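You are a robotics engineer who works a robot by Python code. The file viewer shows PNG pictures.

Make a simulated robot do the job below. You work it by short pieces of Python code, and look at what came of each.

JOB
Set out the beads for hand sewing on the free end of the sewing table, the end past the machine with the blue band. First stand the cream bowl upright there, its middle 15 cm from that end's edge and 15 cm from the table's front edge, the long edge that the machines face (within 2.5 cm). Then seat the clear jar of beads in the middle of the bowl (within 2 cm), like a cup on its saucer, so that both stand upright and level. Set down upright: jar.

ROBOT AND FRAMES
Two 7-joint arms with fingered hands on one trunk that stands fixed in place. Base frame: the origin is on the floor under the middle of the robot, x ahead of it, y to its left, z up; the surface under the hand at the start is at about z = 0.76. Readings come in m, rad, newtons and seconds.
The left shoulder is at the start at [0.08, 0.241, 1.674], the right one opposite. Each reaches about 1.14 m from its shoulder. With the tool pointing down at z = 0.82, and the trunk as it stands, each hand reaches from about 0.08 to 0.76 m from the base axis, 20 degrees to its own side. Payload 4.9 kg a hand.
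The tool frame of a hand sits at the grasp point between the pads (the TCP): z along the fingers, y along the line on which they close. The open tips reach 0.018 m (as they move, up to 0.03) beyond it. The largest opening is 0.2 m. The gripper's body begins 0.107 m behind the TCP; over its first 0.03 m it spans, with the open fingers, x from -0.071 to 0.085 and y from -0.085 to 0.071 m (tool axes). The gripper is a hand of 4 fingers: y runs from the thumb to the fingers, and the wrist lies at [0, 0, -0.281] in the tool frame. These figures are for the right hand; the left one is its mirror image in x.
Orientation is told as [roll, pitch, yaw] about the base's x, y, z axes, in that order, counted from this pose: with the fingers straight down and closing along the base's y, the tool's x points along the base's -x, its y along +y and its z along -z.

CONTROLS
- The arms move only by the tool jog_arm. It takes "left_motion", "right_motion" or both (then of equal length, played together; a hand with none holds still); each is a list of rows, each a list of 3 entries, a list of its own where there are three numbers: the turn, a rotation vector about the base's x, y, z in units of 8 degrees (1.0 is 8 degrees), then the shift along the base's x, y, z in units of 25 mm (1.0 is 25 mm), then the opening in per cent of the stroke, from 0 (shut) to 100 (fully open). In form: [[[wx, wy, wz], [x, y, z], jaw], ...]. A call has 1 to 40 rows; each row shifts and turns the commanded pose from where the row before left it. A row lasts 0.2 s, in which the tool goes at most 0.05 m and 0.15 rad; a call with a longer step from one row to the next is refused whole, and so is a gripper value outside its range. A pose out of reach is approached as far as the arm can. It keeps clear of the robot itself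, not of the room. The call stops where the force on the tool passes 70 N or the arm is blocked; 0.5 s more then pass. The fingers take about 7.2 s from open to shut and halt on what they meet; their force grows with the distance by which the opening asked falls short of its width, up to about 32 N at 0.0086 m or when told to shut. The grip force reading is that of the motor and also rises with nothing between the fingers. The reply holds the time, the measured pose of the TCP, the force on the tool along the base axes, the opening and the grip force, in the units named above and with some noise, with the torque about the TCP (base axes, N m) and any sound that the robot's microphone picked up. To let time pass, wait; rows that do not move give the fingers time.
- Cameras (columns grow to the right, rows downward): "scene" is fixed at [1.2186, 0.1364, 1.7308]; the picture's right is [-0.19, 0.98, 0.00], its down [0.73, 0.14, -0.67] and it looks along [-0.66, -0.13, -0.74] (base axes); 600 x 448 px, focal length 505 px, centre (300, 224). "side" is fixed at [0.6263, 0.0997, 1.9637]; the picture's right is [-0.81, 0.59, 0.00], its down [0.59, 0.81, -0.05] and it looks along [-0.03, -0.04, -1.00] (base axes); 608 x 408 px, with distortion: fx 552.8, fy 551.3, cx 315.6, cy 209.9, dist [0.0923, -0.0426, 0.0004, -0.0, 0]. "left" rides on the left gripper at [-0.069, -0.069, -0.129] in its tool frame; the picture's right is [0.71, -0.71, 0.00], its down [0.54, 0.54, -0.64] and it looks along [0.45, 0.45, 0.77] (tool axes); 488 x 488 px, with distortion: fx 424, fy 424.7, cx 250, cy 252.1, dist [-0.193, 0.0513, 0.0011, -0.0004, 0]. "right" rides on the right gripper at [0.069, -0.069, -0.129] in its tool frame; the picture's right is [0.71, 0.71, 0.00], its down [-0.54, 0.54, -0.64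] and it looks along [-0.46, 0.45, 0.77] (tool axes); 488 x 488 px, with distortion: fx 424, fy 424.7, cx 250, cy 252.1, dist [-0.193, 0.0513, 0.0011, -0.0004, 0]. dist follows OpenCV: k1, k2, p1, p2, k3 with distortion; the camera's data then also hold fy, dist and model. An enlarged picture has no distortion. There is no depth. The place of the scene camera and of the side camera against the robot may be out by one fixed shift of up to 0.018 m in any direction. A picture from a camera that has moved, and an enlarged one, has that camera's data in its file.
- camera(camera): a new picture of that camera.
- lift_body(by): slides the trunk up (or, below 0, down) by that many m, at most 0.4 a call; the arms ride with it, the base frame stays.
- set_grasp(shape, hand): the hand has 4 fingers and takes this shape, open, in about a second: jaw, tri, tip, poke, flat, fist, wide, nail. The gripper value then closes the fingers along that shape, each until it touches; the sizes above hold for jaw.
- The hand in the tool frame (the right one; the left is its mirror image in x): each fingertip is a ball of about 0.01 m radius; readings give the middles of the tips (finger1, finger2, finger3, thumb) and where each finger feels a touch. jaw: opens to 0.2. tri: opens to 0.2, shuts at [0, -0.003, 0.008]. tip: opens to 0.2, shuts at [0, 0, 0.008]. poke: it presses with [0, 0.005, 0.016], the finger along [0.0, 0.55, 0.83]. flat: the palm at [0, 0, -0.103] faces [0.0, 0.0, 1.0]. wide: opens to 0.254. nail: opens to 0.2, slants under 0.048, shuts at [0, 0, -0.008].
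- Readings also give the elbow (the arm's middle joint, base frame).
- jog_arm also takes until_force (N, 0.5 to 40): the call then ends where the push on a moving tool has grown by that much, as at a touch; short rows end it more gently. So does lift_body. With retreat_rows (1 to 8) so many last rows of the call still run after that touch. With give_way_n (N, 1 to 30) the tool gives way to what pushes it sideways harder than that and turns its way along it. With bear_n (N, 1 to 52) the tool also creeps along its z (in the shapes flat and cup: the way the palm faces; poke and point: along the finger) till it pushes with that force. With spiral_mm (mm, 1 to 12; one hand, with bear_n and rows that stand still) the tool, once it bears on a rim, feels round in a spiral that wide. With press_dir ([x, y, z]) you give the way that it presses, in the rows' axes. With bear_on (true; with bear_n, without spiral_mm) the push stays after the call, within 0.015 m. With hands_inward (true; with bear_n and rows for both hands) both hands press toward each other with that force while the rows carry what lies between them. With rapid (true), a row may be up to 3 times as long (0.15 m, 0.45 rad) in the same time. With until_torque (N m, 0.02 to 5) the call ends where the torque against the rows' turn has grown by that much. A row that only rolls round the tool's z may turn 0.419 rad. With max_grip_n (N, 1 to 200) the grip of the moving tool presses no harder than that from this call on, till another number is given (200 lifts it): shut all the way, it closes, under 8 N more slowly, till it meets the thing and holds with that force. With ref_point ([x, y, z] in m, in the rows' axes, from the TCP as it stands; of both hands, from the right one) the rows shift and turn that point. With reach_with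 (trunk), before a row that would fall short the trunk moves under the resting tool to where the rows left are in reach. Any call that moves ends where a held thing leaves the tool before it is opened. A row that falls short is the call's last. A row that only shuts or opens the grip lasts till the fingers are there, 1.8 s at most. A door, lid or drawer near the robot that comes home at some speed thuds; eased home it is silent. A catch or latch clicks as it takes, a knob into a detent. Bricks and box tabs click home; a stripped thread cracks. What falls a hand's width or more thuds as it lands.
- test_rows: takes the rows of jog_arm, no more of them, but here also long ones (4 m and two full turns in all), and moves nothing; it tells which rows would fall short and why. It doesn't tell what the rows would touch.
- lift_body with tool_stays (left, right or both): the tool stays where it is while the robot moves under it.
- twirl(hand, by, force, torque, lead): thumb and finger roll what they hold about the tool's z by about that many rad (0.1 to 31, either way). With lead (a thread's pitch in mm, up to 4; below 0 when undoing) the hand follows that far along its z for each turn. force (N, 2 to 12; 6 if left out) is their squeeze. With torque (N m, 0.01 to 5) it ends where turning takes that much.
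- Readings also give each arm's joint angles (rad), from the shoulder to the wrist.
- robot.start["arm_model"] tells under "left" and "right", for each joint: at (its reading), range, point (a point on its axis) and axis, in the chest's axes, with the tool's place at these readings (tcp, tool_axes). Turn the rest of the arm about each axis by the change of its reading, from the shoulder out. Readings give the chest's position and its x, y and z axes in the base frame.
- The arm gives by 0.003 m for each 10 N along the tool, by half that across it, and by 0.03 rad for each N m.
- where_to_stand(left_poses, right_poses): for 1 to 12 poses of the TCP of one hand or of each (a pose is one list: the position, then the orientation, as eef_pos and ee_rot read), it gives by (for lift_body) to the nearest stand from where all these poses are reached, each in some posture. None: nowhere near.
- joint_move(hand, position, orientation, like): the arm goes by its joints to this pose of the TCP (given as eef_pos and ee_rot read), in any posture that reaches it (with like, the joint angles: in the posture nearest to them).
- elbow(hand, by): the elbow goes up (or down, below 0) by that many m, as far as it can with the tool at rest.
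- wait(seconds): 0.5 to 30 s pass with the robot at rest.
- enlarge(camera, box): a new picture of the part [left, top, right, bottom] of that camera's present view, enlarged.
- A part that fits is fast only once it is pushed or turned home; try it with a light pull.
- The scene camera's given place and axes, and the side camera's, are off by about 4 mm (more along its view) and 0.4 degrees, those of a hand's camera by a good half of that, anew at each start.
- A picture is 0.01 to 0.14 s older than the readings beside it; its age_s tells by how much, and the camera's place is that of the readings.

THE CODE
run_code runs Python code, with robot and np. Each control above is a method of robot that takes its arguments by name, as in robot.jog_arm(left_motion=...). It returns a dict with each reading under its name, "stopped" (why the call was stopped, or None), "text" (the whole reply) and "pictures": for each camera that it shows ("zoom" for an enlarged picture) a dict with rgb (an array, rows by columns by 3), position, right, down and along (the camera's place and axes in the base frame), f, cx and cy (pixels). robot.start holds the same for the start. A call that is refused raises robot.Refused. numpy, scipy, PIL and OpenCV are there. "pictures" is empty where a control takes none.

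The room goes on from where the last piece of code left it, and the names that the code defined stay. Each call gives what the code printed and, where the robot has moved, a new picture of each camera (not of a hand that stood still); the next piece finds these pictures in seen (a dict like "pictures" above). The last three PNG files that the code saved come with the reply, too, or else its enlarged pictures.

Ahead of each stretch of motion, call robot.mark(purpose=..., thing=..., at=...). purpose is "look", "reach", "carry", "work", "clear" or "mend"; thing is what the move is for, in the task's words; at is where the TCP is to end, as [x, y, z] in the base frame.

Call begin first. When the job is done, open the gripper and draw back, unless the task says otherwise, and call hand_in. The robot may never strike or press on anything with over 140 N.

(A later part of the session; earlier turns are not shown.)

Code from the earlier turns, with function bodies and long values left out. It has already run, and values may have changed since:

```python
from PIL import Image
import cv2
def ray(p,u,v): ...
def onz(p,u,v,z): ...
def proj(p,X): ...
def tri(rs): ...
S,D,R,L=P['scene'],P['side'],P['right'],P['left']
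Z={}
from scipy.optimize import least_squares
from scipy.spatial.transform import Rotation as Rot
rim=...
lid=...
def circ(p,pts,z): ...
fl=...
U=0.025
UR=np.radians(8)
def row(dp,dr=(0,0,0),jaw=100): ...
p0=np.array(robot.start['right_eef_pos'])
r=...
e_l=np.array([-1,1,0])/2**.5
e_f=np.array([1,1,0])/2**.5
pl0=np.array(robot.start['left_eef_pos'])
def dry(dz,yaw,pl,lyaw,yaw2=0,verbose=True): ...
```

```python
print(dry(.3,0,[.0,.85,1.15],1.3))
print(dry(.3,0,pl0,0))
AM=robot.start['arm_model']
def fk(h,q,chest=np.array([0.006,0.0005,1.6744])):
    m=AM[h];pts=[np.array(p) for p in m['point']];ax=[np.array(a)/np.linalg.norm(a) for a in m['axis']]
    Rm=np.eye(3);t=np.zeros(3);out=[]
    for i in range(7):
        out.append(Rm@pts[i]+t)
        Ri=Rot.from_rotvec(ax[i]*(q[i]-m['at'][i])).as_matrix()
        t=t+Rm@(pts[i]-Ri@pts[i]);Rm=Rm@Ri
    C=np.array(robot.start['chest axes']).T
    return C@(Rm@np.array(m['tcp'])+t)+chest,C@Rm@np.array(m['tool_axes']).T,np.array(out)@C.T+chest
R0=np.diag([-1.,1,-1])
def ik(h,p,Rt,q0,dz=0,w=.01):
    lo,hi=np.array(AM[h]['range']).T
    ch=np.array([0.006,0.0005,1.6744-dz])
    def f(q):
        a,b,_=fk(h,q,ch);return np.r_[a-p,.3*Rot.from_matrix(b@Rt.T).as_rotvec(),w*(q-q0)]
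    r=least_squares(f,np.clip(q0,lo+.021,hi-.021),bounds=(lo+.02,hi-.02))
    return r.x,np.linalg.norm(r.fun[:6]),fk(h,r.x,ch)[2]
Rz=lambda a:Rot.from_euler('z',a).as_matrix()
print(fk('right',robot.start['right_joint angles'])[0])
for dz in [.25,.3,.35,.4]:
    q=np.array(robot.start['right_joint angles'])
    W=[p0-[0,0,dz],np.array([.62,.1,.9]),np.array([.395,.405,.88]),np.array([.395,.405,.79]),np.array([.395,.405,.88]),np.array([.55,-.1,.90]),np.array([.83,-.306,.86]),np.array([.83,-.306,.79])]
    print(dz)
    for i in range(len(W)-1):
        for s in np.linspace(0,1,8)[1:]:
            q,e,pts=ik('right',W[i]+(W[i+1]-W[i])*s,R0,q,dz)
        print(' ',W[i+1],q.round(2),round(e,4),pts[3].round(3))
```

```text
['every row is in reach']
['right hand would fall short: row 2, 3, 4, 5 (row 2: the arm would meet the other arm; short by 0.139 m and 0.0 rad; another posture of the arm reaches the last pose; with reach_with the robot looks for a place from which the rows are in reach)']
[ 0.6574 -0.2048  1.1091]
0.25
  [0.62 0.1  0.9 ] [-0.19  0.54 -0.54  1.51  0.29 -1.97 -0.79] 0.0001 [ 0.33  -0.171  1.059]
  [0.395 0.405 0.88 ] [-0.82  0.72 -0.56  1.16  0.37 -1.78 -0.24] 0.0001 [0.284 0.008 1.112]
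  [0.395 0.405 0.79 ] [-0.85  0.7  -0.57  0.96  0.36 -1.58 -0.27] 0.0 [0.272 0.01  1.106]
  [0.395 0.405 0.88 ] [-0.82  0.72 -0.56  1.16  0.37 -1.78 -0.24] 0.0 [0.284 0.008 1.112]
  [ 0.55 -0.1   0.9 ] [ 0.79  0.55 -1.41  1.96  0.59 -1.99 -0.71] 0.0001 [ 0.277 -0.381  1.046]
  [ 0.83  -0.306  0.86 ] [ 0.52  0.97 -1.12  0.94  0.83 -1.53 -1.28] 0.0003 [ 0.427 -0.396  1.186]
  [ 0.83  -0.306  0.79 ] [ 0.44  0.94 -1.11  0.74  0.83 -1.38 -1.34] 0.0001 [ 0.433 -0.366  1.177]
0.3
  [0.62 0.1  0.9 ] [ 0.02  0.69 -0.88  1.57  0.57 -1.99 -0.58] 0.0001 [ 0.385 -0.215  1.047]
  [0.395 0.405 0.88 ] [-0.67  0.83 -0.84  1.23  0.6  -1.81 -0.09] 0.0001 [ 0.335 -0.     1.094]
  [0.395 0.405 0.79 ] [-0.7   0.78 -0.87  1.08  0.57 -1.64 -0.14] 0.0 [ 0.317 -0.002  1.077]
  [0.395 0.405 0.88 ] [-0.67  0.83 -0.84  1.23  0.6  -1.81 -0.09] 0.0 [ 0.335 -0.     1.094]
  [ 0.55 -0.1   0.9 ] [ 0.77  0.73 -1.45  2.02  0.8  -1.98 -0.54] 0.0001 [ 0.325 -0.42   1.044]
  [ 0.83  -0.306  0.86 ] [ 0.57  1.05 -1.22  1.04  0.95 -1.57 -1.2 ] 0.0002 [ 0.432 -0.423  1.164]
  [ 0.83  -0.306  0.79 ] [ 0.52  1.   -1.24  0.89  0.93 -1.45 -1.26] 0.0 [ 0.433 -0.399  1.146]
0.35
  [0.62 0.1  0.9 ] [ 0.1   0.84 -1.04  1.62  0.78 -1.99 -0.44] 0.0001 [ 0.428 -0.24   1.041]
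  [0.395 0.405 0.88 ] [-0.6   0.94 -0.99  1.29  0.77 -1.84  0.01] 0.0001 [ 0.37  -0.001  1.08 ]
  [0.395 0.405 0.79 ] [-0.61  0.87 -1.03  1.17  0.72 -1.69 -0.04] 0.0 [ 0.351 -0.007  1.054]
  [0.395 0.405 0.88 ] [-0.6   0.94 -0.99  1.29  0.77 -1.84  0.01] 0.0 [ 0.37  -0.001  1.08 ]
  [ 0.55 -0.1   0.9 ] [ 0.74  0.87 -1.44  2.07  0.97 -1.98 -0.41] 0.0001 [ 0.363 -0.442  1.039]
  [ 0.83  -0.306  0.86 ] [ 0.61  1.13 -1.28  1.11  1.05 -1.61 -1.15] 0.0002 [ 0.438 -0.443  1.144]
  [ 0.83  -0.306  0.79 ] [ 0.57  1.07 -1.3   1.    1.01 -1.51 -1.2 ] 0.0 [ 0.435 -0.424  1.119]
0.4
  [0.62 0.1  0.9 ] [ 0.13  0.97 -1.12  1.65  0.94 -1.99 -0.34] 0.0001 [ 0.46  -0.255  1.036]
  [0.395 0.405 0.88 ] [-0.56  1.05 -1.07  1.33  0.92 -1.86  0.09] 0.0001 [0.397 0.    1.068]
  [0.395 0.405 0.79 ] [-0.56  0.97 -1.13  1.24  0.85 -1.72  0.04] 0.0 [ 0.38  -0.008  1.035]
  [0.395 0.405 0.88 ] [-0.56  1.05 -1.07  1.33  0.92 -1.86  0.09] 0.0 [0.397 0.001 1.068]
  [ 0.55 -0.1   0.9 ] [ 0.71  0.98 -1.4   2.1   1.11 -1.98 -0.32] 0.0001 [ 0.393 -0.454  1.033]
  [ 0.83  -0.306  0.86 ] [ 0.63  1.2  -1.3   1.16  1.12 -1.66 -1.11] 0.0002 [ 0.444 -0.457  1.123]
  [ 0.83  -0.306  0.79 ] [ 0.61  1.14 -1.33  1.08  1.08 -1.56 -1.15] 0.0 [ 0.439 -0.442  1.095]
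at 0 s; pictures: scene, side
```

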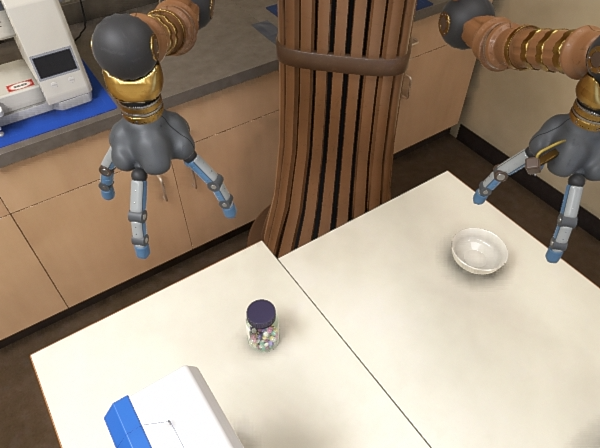

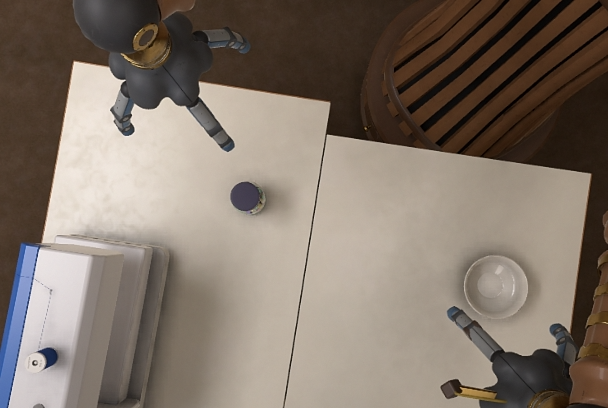

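```python
for pl,ly in [([.1,.8,1.15],1.1),([.05,.8,1.15],1.2),([.0,.78,1.15],1.3),([.1,.85,1.2],1.1),([.2,.85,1.2],1.0),([.15,.85,1.2],1.0)]:
    print(pl,dry(.3,0,pl,ly)[0][:130])
def zoom(cam,u,v,s=50):
    return robot.enlarge(camera=cam,box=[int(u-s),int(v-s*.7),int(u+s),int(v+s*.7)])['pictures']['zoom']
Z['s1']=zoom('scene',50,365);Z['s2']=zoom('scene',255,235);Z['d1']=zoom('side',95,90,65);Z['d2']=zoom('side',325,120)
def sheet(keys,name):
    im=Image.new('RGB',(1216,448*((len(keys)+1)//2)))
    for i,k in enumerate(keys): im.paste(Image.fromarray(Z[k]['rgb']),((i%2)*608,(i//2)*448))
    im.save(name)
sheet(['s1','s2','d1','d2'],'c.png')
def tips(r,h):
    Rt=Rot.from_euler('xyz',r[h+'_ee_rot']).as_matrix()@R0
    return np.array(r[h+'_eef_pos'])+np.array(r[h+'_fingertips'])@Rt.T
Z['s3']=zoom('scene',170,220,80);Z['s4']=zoom('scene',520,225,70);Z['d3']=zoom('side',185,100,95);Z['d4']=zoom('side',505,330,75)
T=np.r_[tips(robot.start,'left'),tips(robot.start,'right')]
for k in ['s3','s4','d3','d4']:
    a=np.ascontiguousarray(Z[k]['rgb']).copy()
    for off,c in [((0,0,0),(255,0,0)),((.011,-.002,.007),(0,255,0))]:
        for X in T:
            u,v=proj(Z[k],X-off)[0];d=(X-Z[k]['position'])@Z[k]['along']
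            cv2.circle(a,(int(u),int(v)),int(.01*Z[k]['f']/d),c,1)
    Z[k+'m']=dict(rgb=a)
sheet(['s3m','s4m','d3m','d4m'],'t.png')
```

```text
[0.1, 0.8, 1.15] right hand would fall short: row 2, 3, 4 (row 2: the arm would meet the other arm; short by 0.022 m and 0.0 rad; another posture o
[0.05, 0.8, 1.15] every row is in reach
[0.0, 0.78, 1.15] every row is in reach
[0.1, 0.85, 1.2] every row is in reach
[0.2, 0.85, 1.2] right hand would fall short: row 2, 3, 4 (row 2: the arm would meet the other arm; short by 0.03 m and 0.0 rad; another posture of
[0.15, 0.85, 1.2] right hand would fall short: row 2, 3, 4 (row 2: the arm would meet the other arm; short by 0.007 m and 0.0 rad; another posture o
at 0 s; pictures: scene, side, c.png, t.png
```

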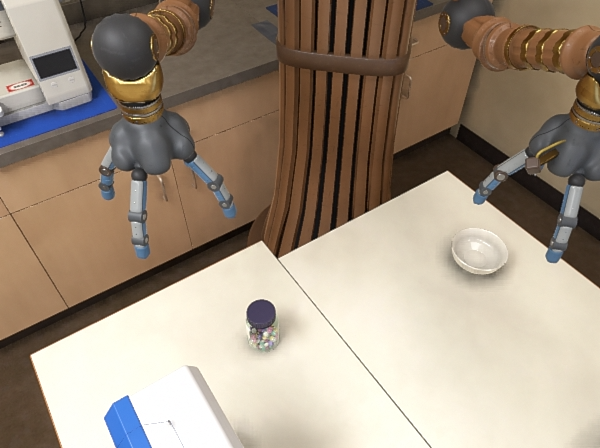

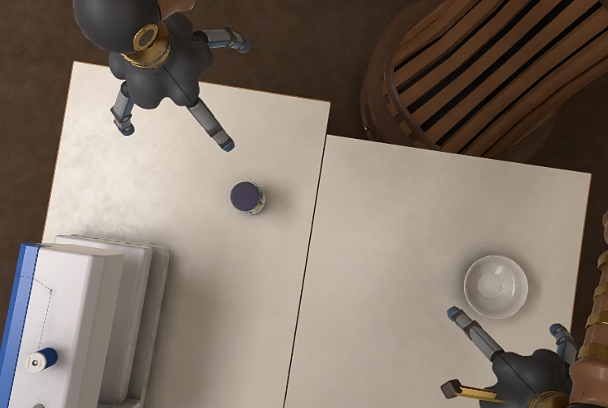

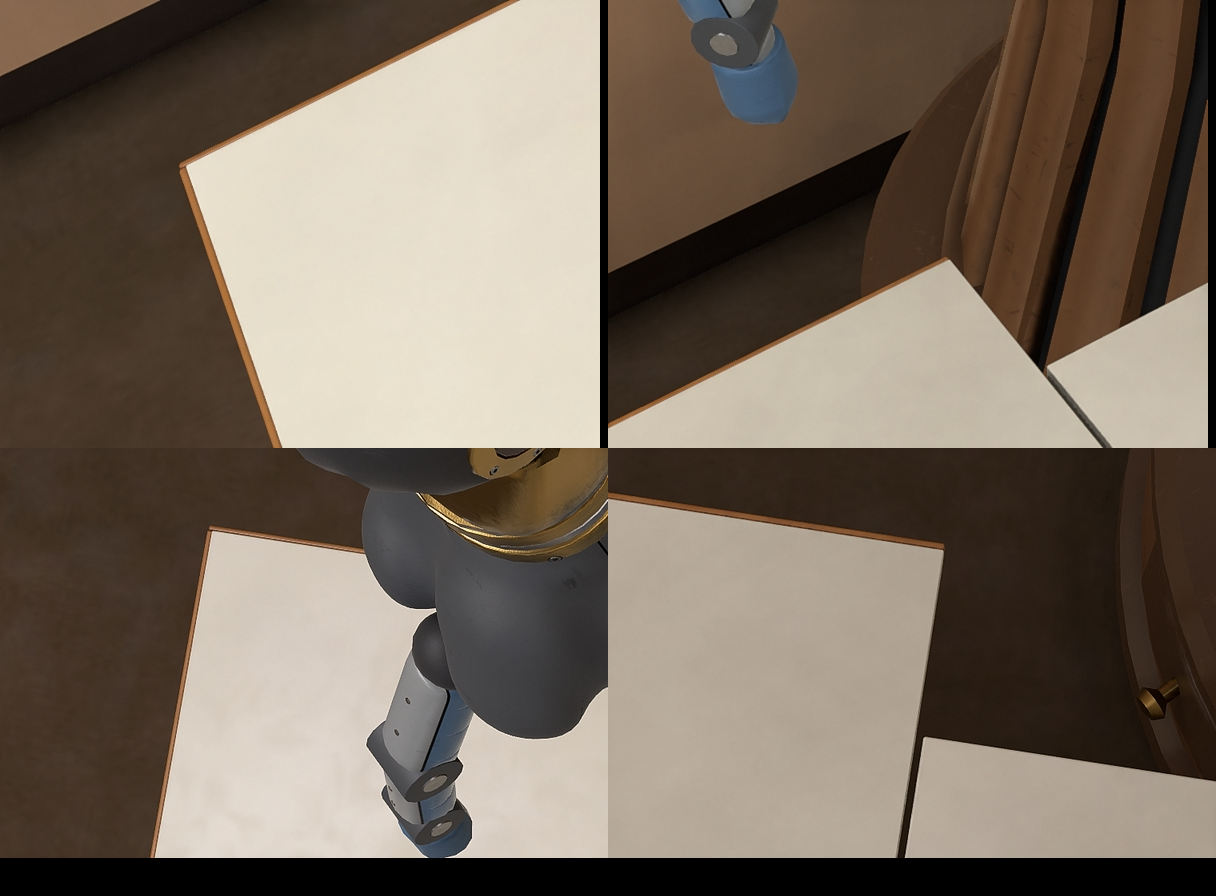

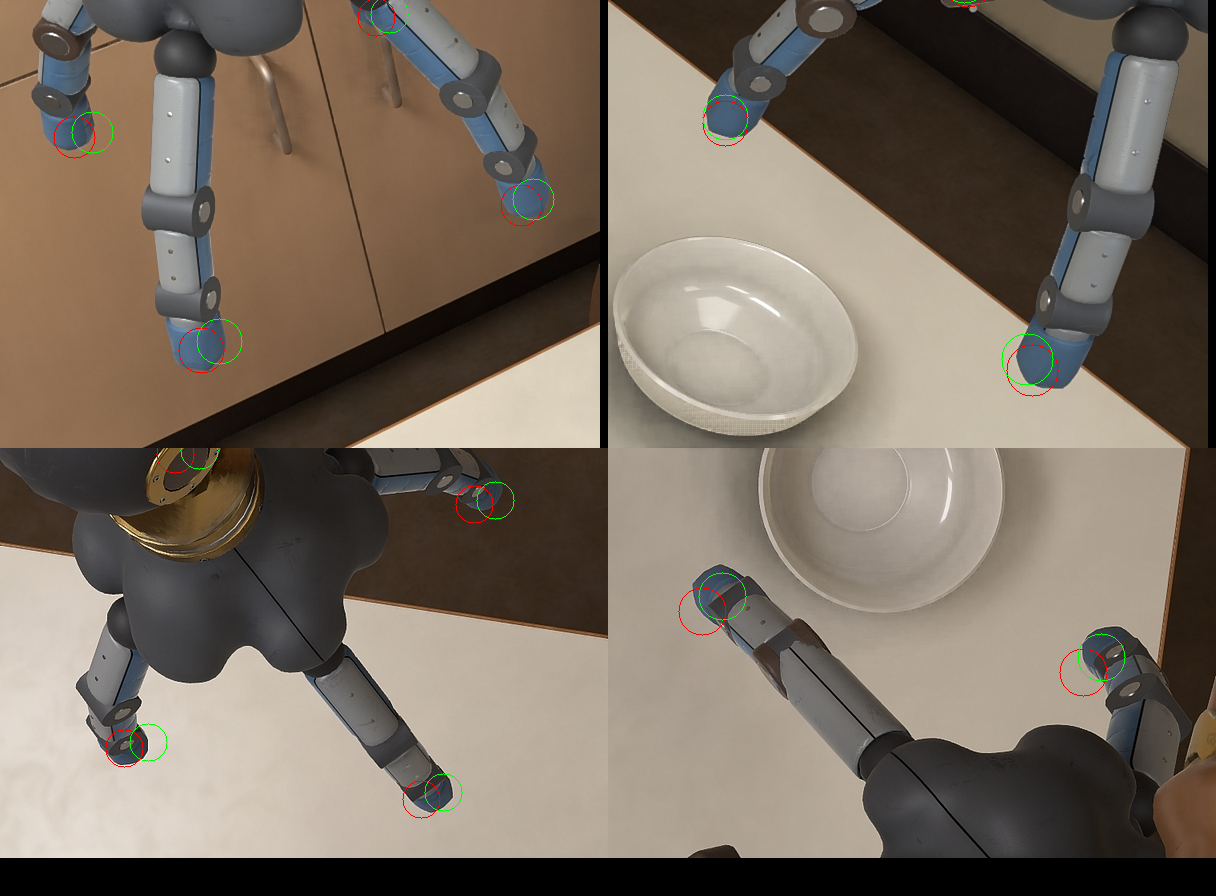

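```python
tipobs=[('s3',7,68,130),('s3',6,197,349),('s3',5,526,198),('s4',3,121,115),('s4',0,439,364),('d3',4,484,44),('d3',6,128,300),('d3',5,434,345),('d4',3,109,141),('d4',2,499,202)]
CI={'s':0,'d':1,'r':2,'l':3}
def corr(p,c,x):
    i=CI[c];B=np.stack([p['right'],p['down'],p['along']],1);e=x[3+6*i:9+6*i]
    B2=B@Rot.from_rotvec(e[3:]).as_matrix()
    q=dict(p);q['position']=p['position']+B@e[:3]+(x[:3] if i<2 else 0);q['right'],q['down'],q['along']=B2.T
    return q
Z['r0']=R;Z['l0']=L;Z['s0']=S;Z['d0']=D
cobs=[('s1',0,186,166),('d1',0,212,83),('s2',1,342,261),('d2',1,334,101),('s2',2,440,366),('d2',2,315,289),('s0',3,447.5,171),('d0',3,590.5,174)]
front=[('r0',0,180),('r0',40,275),('s1',282,447),('d1',155,409),('d0',43,240),('s0',61,447)]
def res(x):
    r=list(x[:3]/.008)
    for i in range(4):
        s=1 if i<2 else .55
        r+=list(x[3+6*i:6+6*i]/(np.array([.003,.003,.005])*s))+list(x[6+6*i:9+6*i]/(.005*s))
    zt=x[27];C=x[28:36].reshape(4,2);b=x[36:40];j=x[40:44];f=x[44:46]
    cam=lambda k:corr(Z[k],k[0],x)
    for k,i,u,v in tipobs:
        o,d=ray(cam(k),u,v);r+=list(np.cross(T[i]-o,d)/.0015)
    for k,i,u,v in cobs:
        r+=list((onz(cam(k),u,v,zt)[:2]-C[i])/(.002 if k[1]=='0' else .0007))
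    e=(C[1]-C[0])/np.linalg.norm(C[1]-C[0])
    for k,u,v in front: r.append((onz(cam(k),u,v,zt)[:2]-C[0])@e/.003)
    for obs,q in [(rim,b),(lid,j),(fl,np.r_[b[:2],f])]:
        for k in obs:
            c=cam(k)
            r+=[(np.linalg.norm(onz(c,u,v,q[2])[:2]-q[:2])-q[3])/.0007 for u,v in obs[k]]
    r.append((zt-.76)/.005)
    return np.array(r)
x0=np.r_[np.zeros(27),.76,.83,-.518,.43,-.118,.48,-.064,.07,.34,.395,.405,.8,.066,.7,-.045,.86,.029,.765,.027]
sol=least_squares(res,x0,x_scale=.001);X_=sol.x
sd=np.sqrt(np.diag(np.linalg.inv(sol.jac.T@sol.jac)))
print(sol.cost,len(sol.fun));print(X_[:27].reshape(-1,3));print('zt',X_[27],sd[27]);print(X_[28:36].reshape(4,2));print('bowl',X_[36:40],sd[36:40],'jar',X_[40:44],sd[40:44],'floor',X_[44:])
C=X_[28:36].reshape(4,2);e=(C[1]-C[0])/np.linalg.norm(C[1]-C[0]);n=np.array([e[1],-e[0]])
tgt=C[0]+.149*e+.149*n;print(e,n,tgt)
# bowl profile overlay
ims=[]
for k in ['sb','s4']:
    a=np.ascontiguousarray(Z[k]['rgb']).copy();c=corr(Z[k],'s',X_)
    th=np.linspace(0,2*np.pi,120)
    for rr,dz,col in [(X_[39],0,(255,0,0)),(.062,.015,(0,160,0)),(.055,.027,(0,0,255))]:
        for u,v in proj(c,np.stack([X_[36]+rr*np.cos(th),X_[37]+rr*np.sin(th),0*th+X_[38]-dz],1)): cv2.circle(a,(int(round(u)),int(round(v))),1,col,-1)
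    Z[k+'m']=dict(rgb=a)
sheet(['sbm','s4m'],'b.png')
```

```text
29.963642680897646 140
[[ 0.0026 -0.002  -0.0046]
 [-0.0004  0.0001  0.0033]
 [ 0.0022  0.0016  0.0008]
 [-0.0007  0.0008 -0.0009]
 [-0.0052 -0.0023  0.0091]
 [ 0.0019  0.0009 -0.0034]
 [-0.0013  0.0022  0.0007]
 [-0.0001  0.0005  0.0024]
 [-0.0005 -0.0007 -0.0001]]
zt 0.7616727145326083 0.0023608631186104417
[[ 0.8317 -0.5102]
 [ 0.4382 -0.1137]
 [ 0.4852 -0.0614]
 [ 0.0854  0.3419]]
bowl [0.4003 0.405  0.8076 0.065 ] [0.0014 0.0011 0.002  0.0002] jar [ 0.7015 -0.0441  0.8674  0.0289] [0.0008 0.0007 0.0015 0.0002] floor [0.7693 0.027 ]
[-0.7044  0.7098] [0.7098 0.7044] [ 0.8325 -0.2995]
at 0 s; pictures: b.png
```

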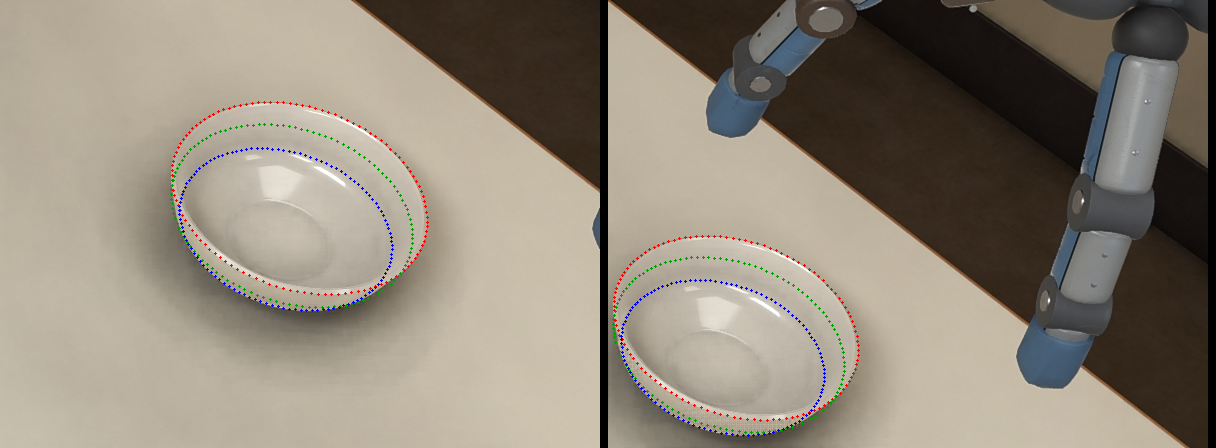

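```python
from scipy.special import comb
def ease(n):
    t=(np.arange(n)+.5)/n;v=np.minimum(1,np.minimum(t,1-t)/.25);v=np.sin(v*np.pi/2)
    return np.r_[0,np.cumsum(v)/v.sum()]
def bez(ctrl,n):
    c=np.array(ctrl,float);m=len(c)-1;t=np.linspace(0,1,500)
    B=sum(comb(m,i)*(t**i*(1-t)**(m-i))[:,None]*c[i] for i in range(m+1))
    s=np.r_[0,np.cumsum(np.linalg.norm(np.diff(B,axis=0),axis=1))];s/=s[-1]
    return np.stack([np.interp(ease(n),s,B[:,k]) for k in range(3)],1)
def torows(Pth,dr=(0,0,0),j0=100,j1=None):
    n=len(Pth)-1;e=ease(n);j1=j0 if j1 is None else j1
    return [row(Pth[i+1]-Pth[i],np.array(dr)*(e[i+1]-e[i]),j0+(j1-j0)*(i+1)/n) for i in range(n)]
bowl=np.array([.400,.405]);jar=np.array([.7015,-.044])
PR=bez([p0,[.62,.15,1.13],[*bowl,1.17]],24);PL=bez([pl0,[.41,.80,1.13],[.02,.80,1.17]],24)
rr=torows(PR,j0=100,j1=82);lr=torows(PL,(0,0,1.25))
W=[PR[-1],np.array([*bowl,1.09]),np.array([*bowl,1.16]),np.array([.52,-.1,1.18]),np.array([.833,-.30,1.16]),np.array([.833,-.30,1.09])]
ex=[row(W[i+1]-W[i],jaw=82) for i in range(len(W)-1)]
t=robot.test_rows(right_motion=rr+ex,left_motion=lr+[row((0,0,0))]*len(ex));print(t['text'])
if t['text'].startswith('every row'):
    robot.mark(purpose='reach',thing='cream bowl',at=[*bowl,0.795])
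    r=robot.jog_arm(right_motion=rr,left_motion=lr);print(r['text'])
```

```text
every row is in reach
left fingertips at the last pose, as now bent (base frame): [[0.053, 0.904, 1.162], [-0.086, 0.834, 1.162], [-0.016, 0.695, 1.162], [0.123, 0.765, 1.162]]
right fingertips at the last pose, as now bent (base frame): [[0.724, -0.299, 1.083], [0.833, -0.19, 1.083], [0.942, -0.299, 1.083], [0.833, -0.409, 1.083]]
t: 6.5
left_eef_pos: [0.0188, 0.7993, 1.1712]
left_ee_rot: [0.002, 0.0, 1.251]
left_wrist_force: [0.5, 0.1, 0.1]
left_wrist_torque: [0.0, 0.01, 0.01]
left_width: 0.1998
left_finger_force: 0.1
left_shape: jaw
left_fingertips: [[-0.1109, -0.0001, 0.0087], [-0.0005, 0.1107, 0.0077], [0.1101, 0.0, 0.0086], [0.0, -0.1096, 0.0077]]
left_joint angles: [0.777, 0.73, 1.328, 1.808, -0.752, -1.904, 0.492]
left_elbow: [0.2728, 0.484, 1.3443]
right_eef_pos: [0.3999, 0.4066, 1.1724]
right_ee_rot: [0.001, 0.001, -0.001]
right_wrist_force: [-0.7, -0.4, -0.7]
right_wrist_torque: [0.02, -0.01, 0.01]
right_width: 0.1649
right_finger_force: 0.1
right_shape: jaw
right_fingertips: [[0.0927, -0.0004, 0.0079], [-0.0007, 0.0918, 0.0082], [-0.0928, 0.0006, 0.0078], [-0.0002, -0.0919, 0.0076]]
right_joint angles: [-0.803, 0.738, -0.548, 1.239, 0.377, -1.876, -0.223]
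right_elbow: [0.2898, 0.0116, 1.3667]
left joints allow a turn about the tool's z of: [3.665, -2.793]
right joints allow a turn about the tool's z of: [0.873, -3.142]
trunk travel left (down, up): [-0.691, 0.149]
chest position: [0.0035, 0.0061, 1.6736]
chest axes: [[1.0, 0.0, -0.0024], [0.0, 1.0, -0.004], [0.0024, 0.004, 1.0]]
at 7 s; pictures: scene, right, left, side
```

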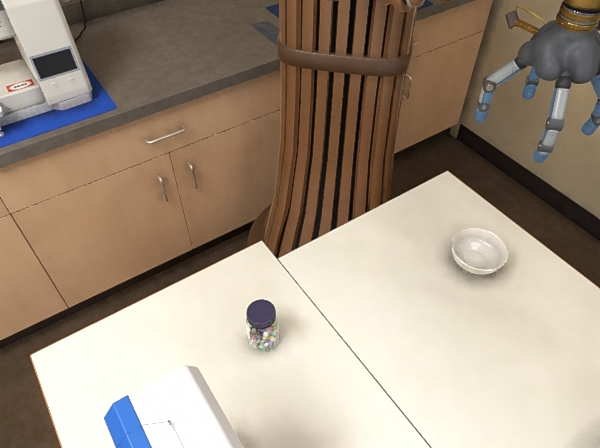

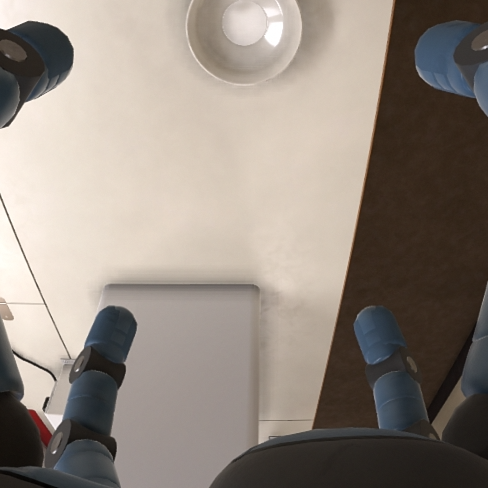

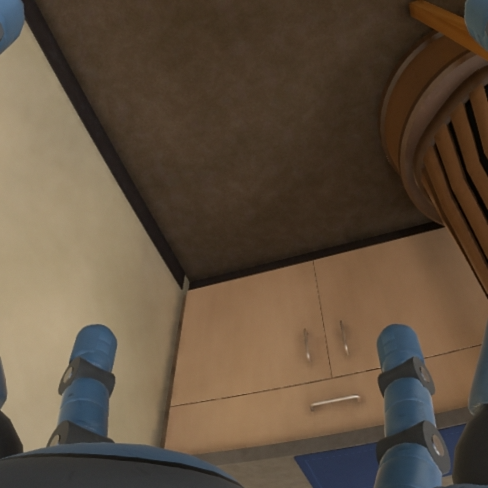

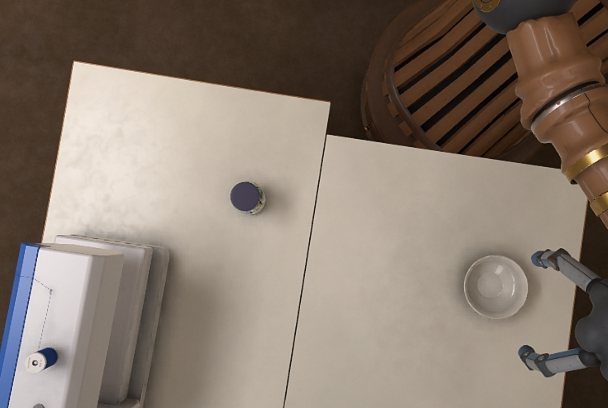

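```python
r=robot.lift_body(by=-0.30);print(r['text'])
def cur(r): return np.array(r['right_eef_pos'])
def overlay(p,circs,name=None,sc=2):
    a=cv2.resize(np.ascontiguousarray(p['rgb']),None,fx=sc,fy=sc,interpolation=cv2.INTER_CUBIC)
    th=np.linspace(0,2*np.pi,90)
    for x,y,z,rad in circs:
        for u,v in proj(p,np.stack([x+rad*np.cos(th),y+rad*np.sin(th),0*th+z],1)): cv2.circle(a,(int(round(u*sc)),int(round(v*sc))),1,(255,0,0),-1)
    if name: Image.fromarray(a).save(name)
    return a
pr=robot.camera(camera='right')['pictures']['right']
overlay(corr(pr,'r',X_),[X_[36:40],[*X_[36:38],*X_[44:46]]],'o.png')
print(robot.test_rows(right_motion=[row(np.r_[bowl,.79]-cur(r),jaw=82)])['text'])
```

```text
t: 10.6
left_eef_pos: [0.0188, 0.7998, 0.8719]
left_ee_rot: [0.002, 0.0, 1.251]
left_wrist_force: [0.4, 0.2, 0.1]
left_wrist_torque: [-0.02, 0.0, -0.05]
left_width: 0.1998
left_finger_force: 0.0
left_shape: jaw
left_fingertips: [[-0.1109, -0.0001, 0.0087], [-0.0005, 0.1107, 0.0077], [0.1101, 0.0, 0.0086], [0.0, -0.1096, 0.0077]]
left_joint angles: [0.777, 0.731, 1.326, 1.806, -0.752, -1.906, 0.494]
left_elbow: [0.2691, 0.483, 1.0492]
right_eef_pos: [0.3994, 0.4052, 0.8716]
right_ee_rot: [-0.001, 0.001, -0.001]
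right_wrist_force: [-0.9, 0.5, -1.0]
right_wrist_torque: [0.0, 0.02, 0.03]
right_width: 0.1649
right_finger_force: 0.1
right_shape: jaw
right_fingertips: [[0.0927, -0.0004, 0.0079], [-0.0007, 0.0918, 0.0082], [-0.0928, 0.0006, 0.0078], [-0.0002, -0.0919, 0.0076]]
right_joint angles: [-0.801, 0.742, -0.553, 1.236, 0.38, -1.873, -0.223]
right_elbow: [0.2934, 0.0085, 1.0687]
trunk travel left (down, up): [-0.391, 0.449]
chest position: [0.0041, 0.0051, 1.3744]
chest axes: [[1.0, 0.0, -0.0023], [0.0, 1.0, -0.004], [0.0023, 0.004, 1.0]]
every row is in reach
right fingertips at the last pose, as now bent (base frame): [[0.309, 0.406, 0.782], [0.401, 0.498, 0.782], [0.493, 0.406, 0.782], [0.401, 0.314, 0.782]]
at 11 s; pictures: scene, right, left, side, o.png
```

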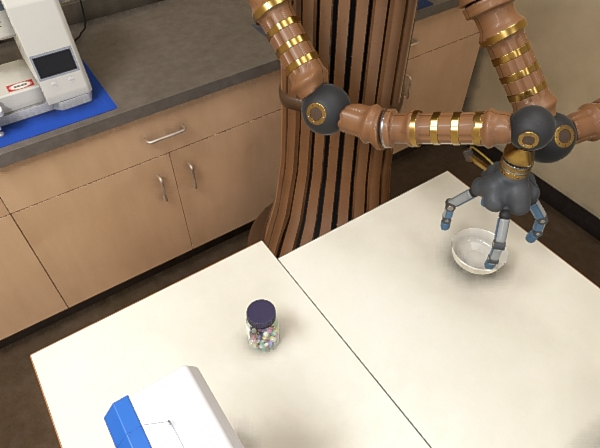

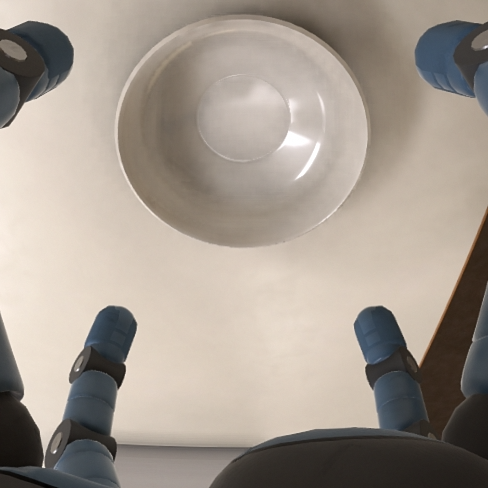

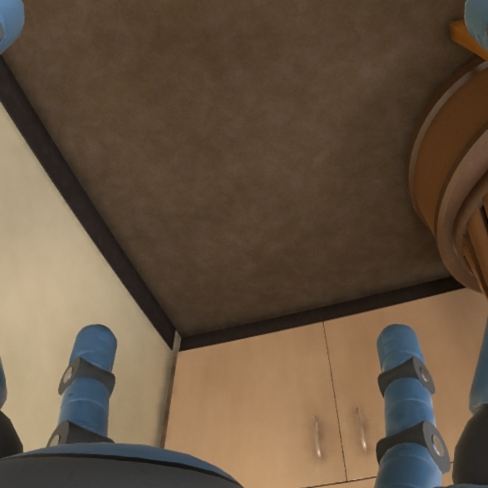

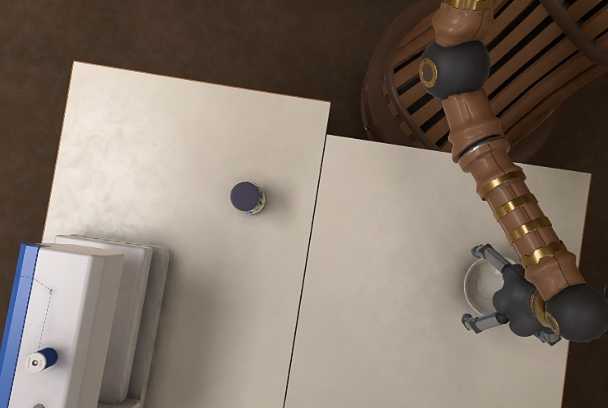

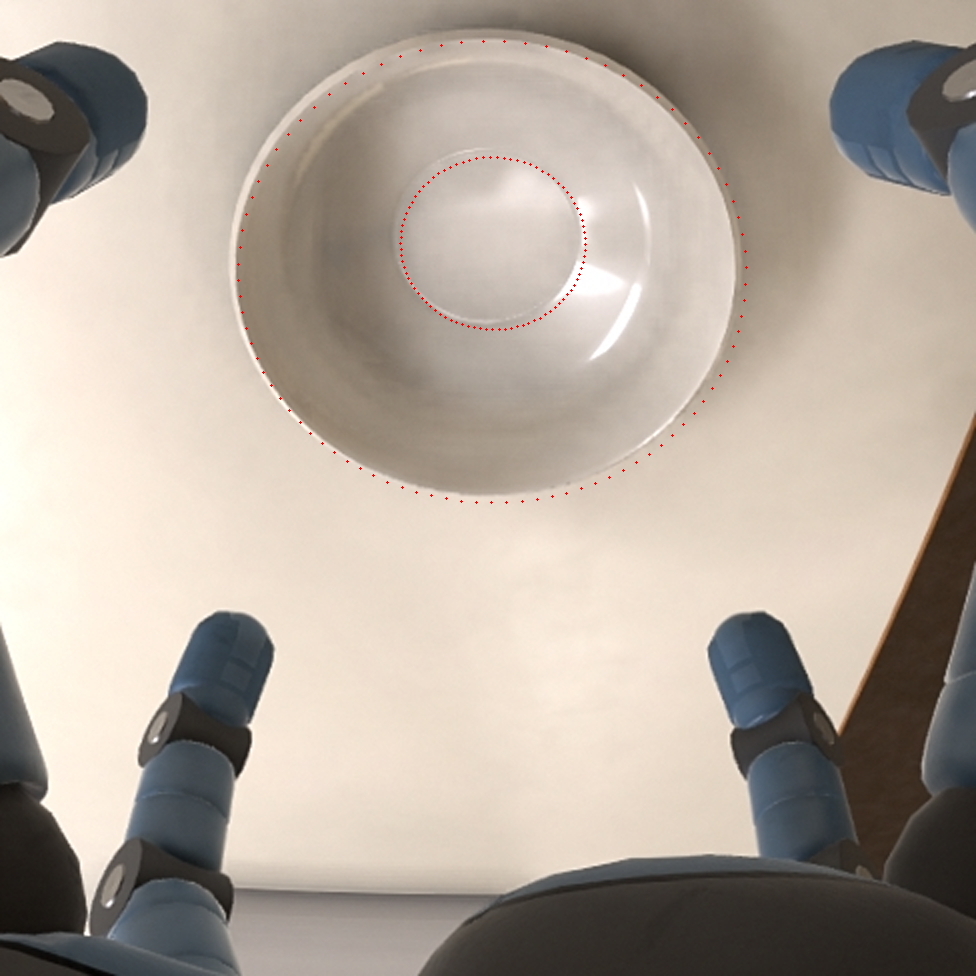

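```python
g=np.array([.400,.403,.796])
rows=torows(bez([cur(r),g],7),j0=82,j1=76)+[row((0,0,0),jaw=0)]*2
r=robot.jog_arm(right_motion=rows,max_grip_n=14)
def show(r): print('\n'.join(l for l in r['text'].split('\n') if not l.startswith(('left','chest'))))
show(r)
```

```text
t: 15.5
right_eef_pos: [0.4022, 0.4046, 0.7961]
right_ee_rot: [-0.001, 0.001, -0.001]
right_wrist_force: [0.1, -0.5, -0.4]
right_mean force: [0.12, 0.13, -0.14]
right_wrist_torque: [0.0, 0.02, 0.0]
right_width: 0.1116
right_finger_force: 13.5
right_shape: jaw
right_fingertips: [[0.0648, 0.0003, 0.0078], [0.0, 0.0645, 0.0081], [-0.0641, 0.0, 0.0085], [-0.0009, -0.0667, 0.008]]
right_touch: [[0.0594, -0.0003, 0.0056], [0.001, 0.0586, 0.0059], [-0.0582, 0.0, 0.0056], [-0.0009, -0.0628, -0.0067]]
right_joint angles: [-0.81, 0.703, -0.565, 1.11, 0.36, -1.719, -0.253]
right_elbow: [0.2824, 0.0013, 1.0577]
right joints allow a turn about the tool's z of: [3.665, -2.967]
trunk travel left (down, up): [-0.391, 0.449]
at 15 s; pictures: scene, right, side
```

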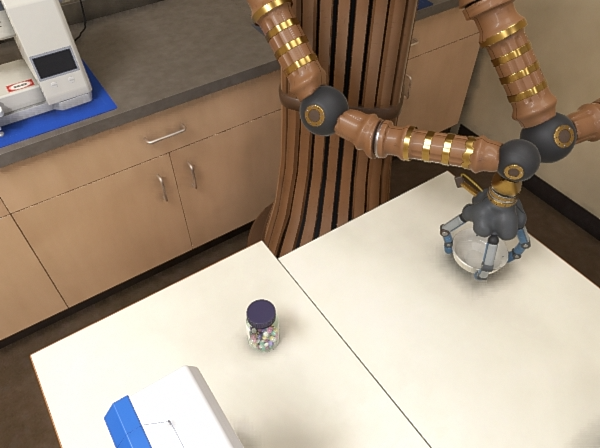

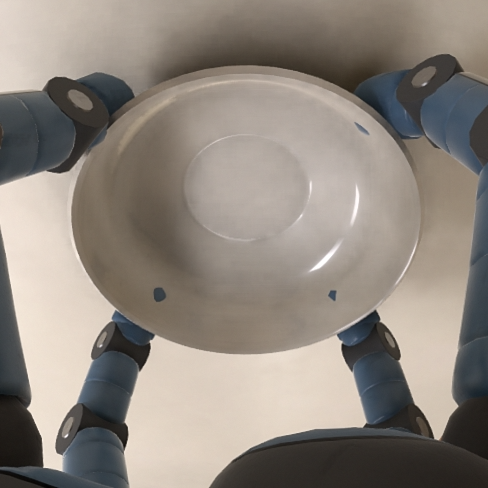

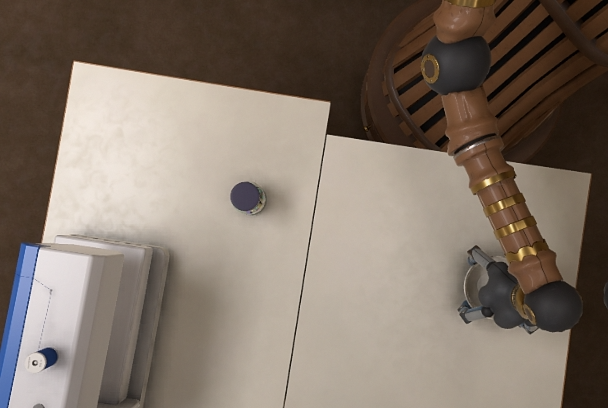

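```python
c=cur(r);tg=np.array([.8325,-.300])
P1=bez([c,c+[0,0,.035],c+[.012,-.02,.06]],6)
P2=bez([P1[-1],[.48,.28,.97],[.80,-.25,1.04],[*tg,.95],[*tg,.83]],28)
d=np.linalg.norm(P2[:,:2]-jar,axis=1);print('min z near jar',P2[d<.15,2].min(),P2[:,2].max())
r1=torows(P1,j0=0);r2=torows(P2,j0=0)
t=robot.test_rows(right_motion=r1+r2+[row((0,0,-.04),jaw=0)]);print(t['text'])
if t['text'].startswith('every row') and P2[d<.15,2].min()>.935:
    robot.mark(purpose='carry',thing='cream bowl',at=[*tg,.796])
    r=robot.jog_arm(right_motion=r1);show(r)
    if r['stopped'] is None and r['right_width']>.105 and r['right_finger_force']>8:
        r=robot.jog_arm(right_motion=r2);show(r)
```

```text
min z near jar 0.968254953031478 0.9756860525766726
every row is in reach
right fingertips at the last pose, as now bent (base frame): [[0.766, -0.301, 0.781], [0.831, -0.236, 0.781], [0.895, -0.301, 0.781], [0.831, -0.367, 0.781]]
t: 17.2
right_eef_pos: [0.4127, 0.384, 0.8562]
right_ee_rot: [0.001, 0.001, -0.001]
right_wrist_force: [0.8, -0.5, -1.1]
right_wrist_torque: [0.0, -0.03, -0.02]
right_width: 0.1056
right_finger_force: 14.1
right_shape: jaw
right_fingertips: [[0.0617, -0.0004, 0.0073], [-0.0006, 0.0615, 0.0081], [-0.0606, 0.0017, 0.0074], [0.0002, -0.0619, 0.0074]]
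right_touch: [[0.0553, 0.0011, 0.0054], [0.0013, 0.0552, 0.005], [-0.0531, 0.0006, 0.0054], [-0.001, -0.0628, -0.0212]]
right_joint angles: [-0.756, 0.696, -0.557, 1.276, 0.363, -1.869, -0.257]
right_elbow: [0.2947, -0.0089, 1.0541]
right joints allow a turn about the tool's z of: [3.665, -3.142]
trunk travel left (down, up): [-0.391, 0.449]
t: 23.1
right_eef_pos: [0.831, -0.3011, 0.831]
right_ee_rot: [-0.001, 0.003, -0.001]
right_wrist_force: [-0.6, 0.5, -1.1]
right_wrist_torque: [-0.03, 0.0, -0.04]
right_width: 0.1054
right_finger_force: 14.0
right_shape: jaw
right_fingertips: [[0.0623, 0.0014, 0.0078], [-0.0006, 0.0615, 0.0081], [-0.0606, 0.0017, 0.0074], [0.0002, -0.0619, 0.0074]]
right_touch: [[0.0551, 0.002, 0.0055], [0.0012, 0.0559, 0.0055], [-0.0549, 0.0013, 0.0046], [-0.0003, -0.0627, -0.0211]]
right_joint angles: [0.588, 1.112, -1.41, 1.007, 1.098, -1.454, -1.162]
right_elbow: [0.4367, -0.4318, 1.1834]
right joints allow a turn about the tool's z of: [4.363, -1.745]
trunk travel left (down, up): [-0.391, 0.449]
at 23 s; pictures: scene, right, side
```

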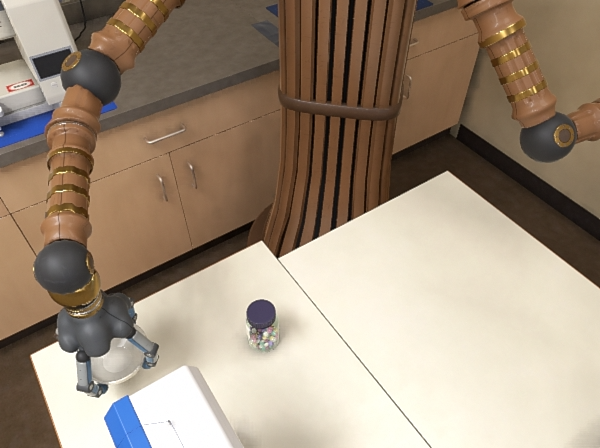

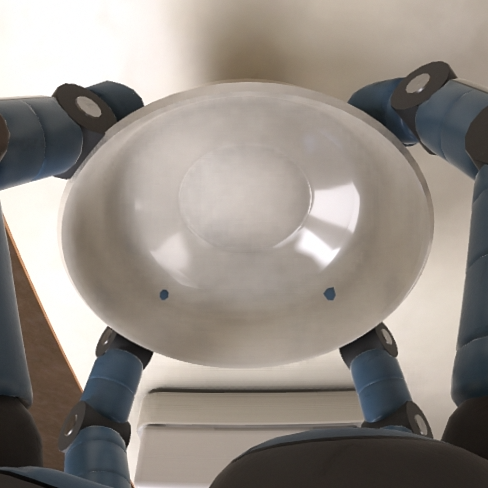

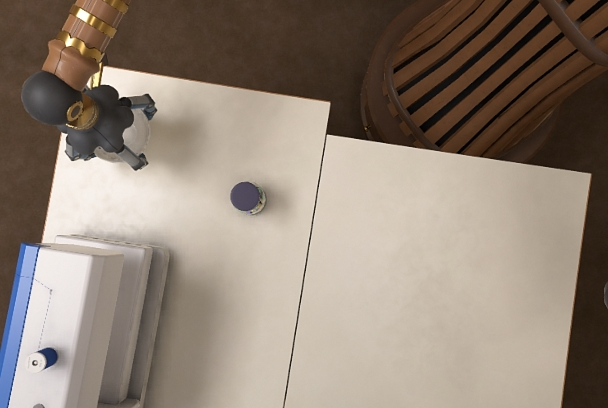

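```python
def fit3(p,pts,rad,c0):
    def f(q):
        nn=Rot.from_rotvec([q[3],q[4],0]).apply([0,0,1]);o=[]
        for u,v in pts:
            a,d=ray(p,u,v);X=a+d*((q[:3]-a)@nn)/(d@nn);o.append(np.linalg.norm(X-q[:3])-rad)
        return o
    s=least_squares(f,[*c0,0,0],loss='soft_l1',f_scale=.0005);return s.x,np.abs(s.fun).max()
pr=corr(seen['right'],'r',X_)
q,e_=fit3(pr,[(61,235),(245,81),(434,225),(250,368),(120,120),(380,121),(110,324),(388,318)],.065,[.83,-.3,.85]);print(q,e_)
print(circ(pr,[(178,200),(246,143),(314,197),(246,252)],q[2]-.038))
overlay(pr,[[*q[:3],.065],[q[0],q[1],q[2]-.038,.027]],'o.png');
for u,v in [(4,218),(82,392)]: print((onz(pr,u,v,.761)[:2]-q[:2])@e)
```

```text
[ 0.8285 -0.3021  0.8529 -0.0389  0.0117] 0.0001408961230305178
(array([ 0.8284, -0.3039,  0.0277]), np.float64(0.0007713955222915479))
-0.1519504510099117
-0.152951507628283
at 23 s; pictures: o.png
```

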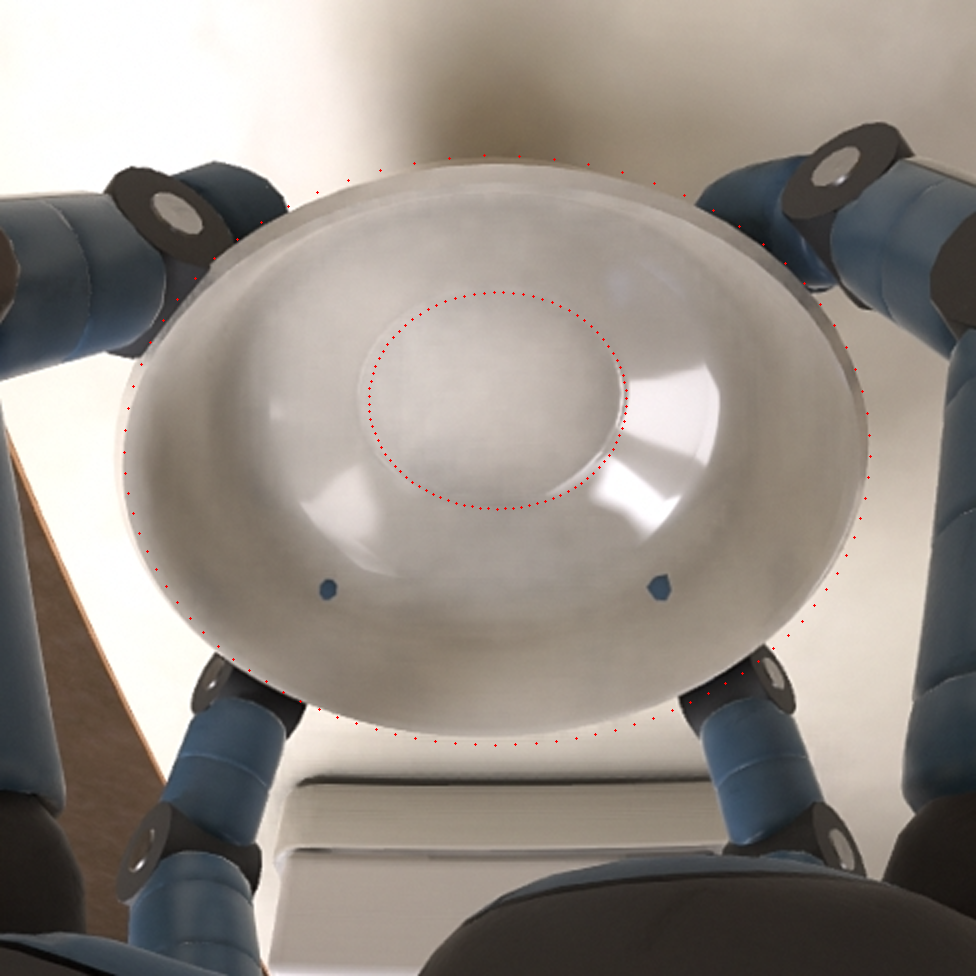

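```python
c=cur(r)
rows=torows(bez([c,c+[.002,.002,-.036]],4),j0=0)+[row((0,0,-.002),jaw=0)]*8
r=robot.jog_arm(right_motion=rows,until_force=3);show(r)
```

```text
t: 26.3
right_eef_pos: [0.8332, -0.2992, 0.7869]
right_ee_rot: [0.001, 0.001, -0.001]
right_wrist_force: [0.5, 0.4, -0.3]
right_wrist_torque: [0.02, -0.02, -0.03]
right_width: 0.1053
right_finger_force: 14.0
right_shape: jaw
right_fingertips: [[0.0623, 0.0014, 0.0078], [-0.0006, 0.0615, 0.0081], [-0.0594, 0.0009, 0.009], [0.0002, -0.0619, 0.0074]]
right_touch: [[0.0549, 0.0016, 0.0048], [0.0012, 0.0557, 0.005], [-0.0536, 0.0014, 0.005], [-0.0005, -0.0616, -0.0213]]
right_joint angles: [0.543, 1.082, -1.428, 0.901, 1.098, -1.374, -1.201]
right_elbow: [0.4398, -0.4086, 1.17]
right joints allow a turn about the tool's z of: [4.363, -1.745]
trunk travel left (down, up): [-0.391, 0.449]
stopped in row 10 (right hand): the force on the tool changed by as much as was asked; the commanded pose now lies on the row's line, as far along as the tool got
at 26 s; pictures: scene, right, side
```

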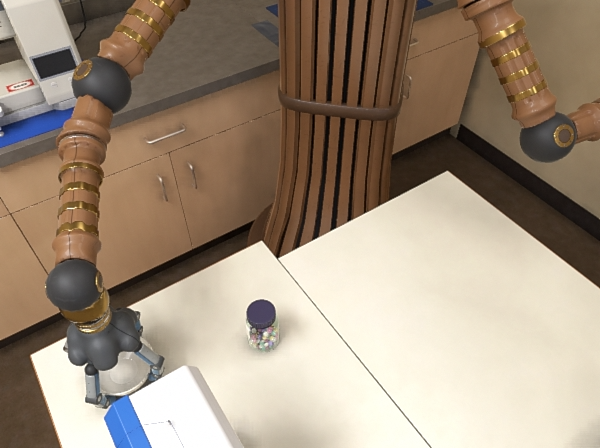

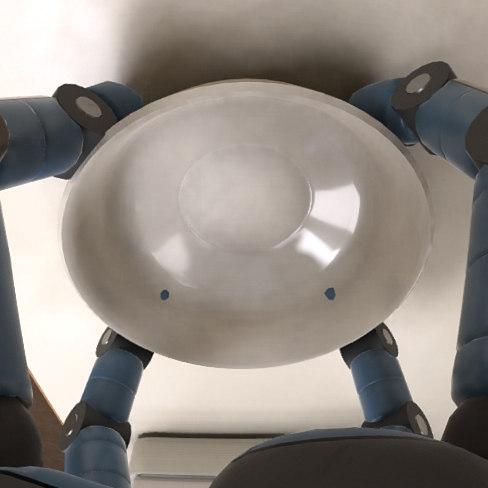

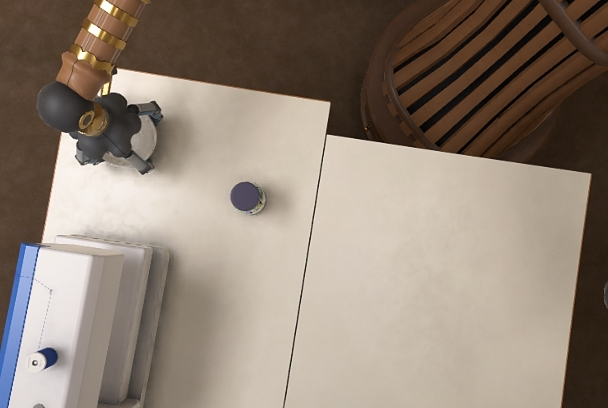

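```python
c=cur(r)
robot.mark(purpose='clear',thing='cream bowl',at=list(c+[0,0,.055]))
P1=bez([c,c+[0,0,.055]],5)
r=robot.jog_arm(right_motion=[row((0,0,0),jaw=76)]+torows(P1,j0=76));show(r)
if r['stopped'] is None and r['right_width']>.145:
    pb=robot.camera(camera='right')['pictures']['right']
    c=cur(r)
    P2=bez([c,c+[0,0,.09],[*jar,.98],[*jar,.905]],14)
    d=np.linalg.norm(P2[:,:2]-jar,axis=1);print('min z near jar',P2[d<.15,2].min())
    rows=torows(P2,j0=76)
    for i,x in enumerate(rows): x[2]=float(np.interp(i,[1,13],[76,54]))
    t=robot.test_rows(right_motion=rows);print(t['text'])
    if t['text'].startswith('every row'):
        robot.mark(purpose='reach',thing='clear jar of beads',at=[*jar,.83])
        r=robot.jog_arm(right_motion=rows);show(r)
        overlay(corr(robot.camera(camera='right')['pictures']['right'],'r',X_),[X_[40:44],[*jar,.835,.035],[*jar,.77,.035]],'o.png')
        overlay(corr(pb,'r',X_),[[*tg,.807,.065]],'o2.png')
        Z['db2']=robot.enlarge(camera='side',box=[50,50,260,190])['pictures']['zoom']
        overlay(corr(Z['db2'],'d',X_),[[*tg,.807,.065]],'o3.png')
```

```text
t: 29.4
right_eef_pos: [0.833, -0.2997, 0.8411]
right_ee_rot: [-0.001, 0.001, -0.001]
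right_wrist_force: [0.6, 0.1, -0.4]
right_wrist_torque: [0.0, 0.04, 0.0]
right_width: 0.1508
right_finger_force: 0.1
right_shape: jaw
right_fingertips: [[0.0858, 0.0, 0.0084], [0.0001, 0.0859, 0.0083], [-0.0854, 0.0005, 0.0079], [0.0001, -0.0856, 0.008]]
right_joint angles: [0.585, 1.121, -1.401, 1.014, 1.101, -1.468, -1.155]
right_elbow: [0.4396, -0.4318, 1.1867]
right joints allow a turn about the tool's z of: [4.363, -1.745]
trunk travel left (down, up): [-0.391, 0.449]
min z near jar 0.905
every row is in reach
right fingertips at the last pose, as now bent (base frame): [[0.616, -0.043, 0.897], [0.701, 0.043, 0.897], [0.787, -0.043, 0.897], [0.701, -0.129, 0.897]]
t: 32.7
right_eef_pos: [0.7012, -0.0421, 0.9058]
right_ee_rot: [-0.001, 0.001, -0.001]
right_wrist_force: [-0.4, -0.3, -1.1]
right_wrist_torque: [-0.01, 0.02, -0.01]
right_width: 0.1077
right_finger_force: 0.1
right_shape: jaw
right_fingertips: [[0.0638, -0.0003, 0.008], [0.0002, 0.0634, 0.0089], [-0.0636, 0.0002, 0.0073], [-0.0002, -0.0643, 0.0085]]
right_joint angles: [0.457, 1.075, -1.438, 1.545, 1.066, -1.676, -0.545]
right_elbow: [0.4542, -0.3819, 1.1636]
right joints allow a turn about the tool's z of: [3.84, -2.443]
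trunk travel left (down, up): [-0.391, 0.449]
at 33 s; pictures: scene, right, side, o.png, o2.png, o3.png
```

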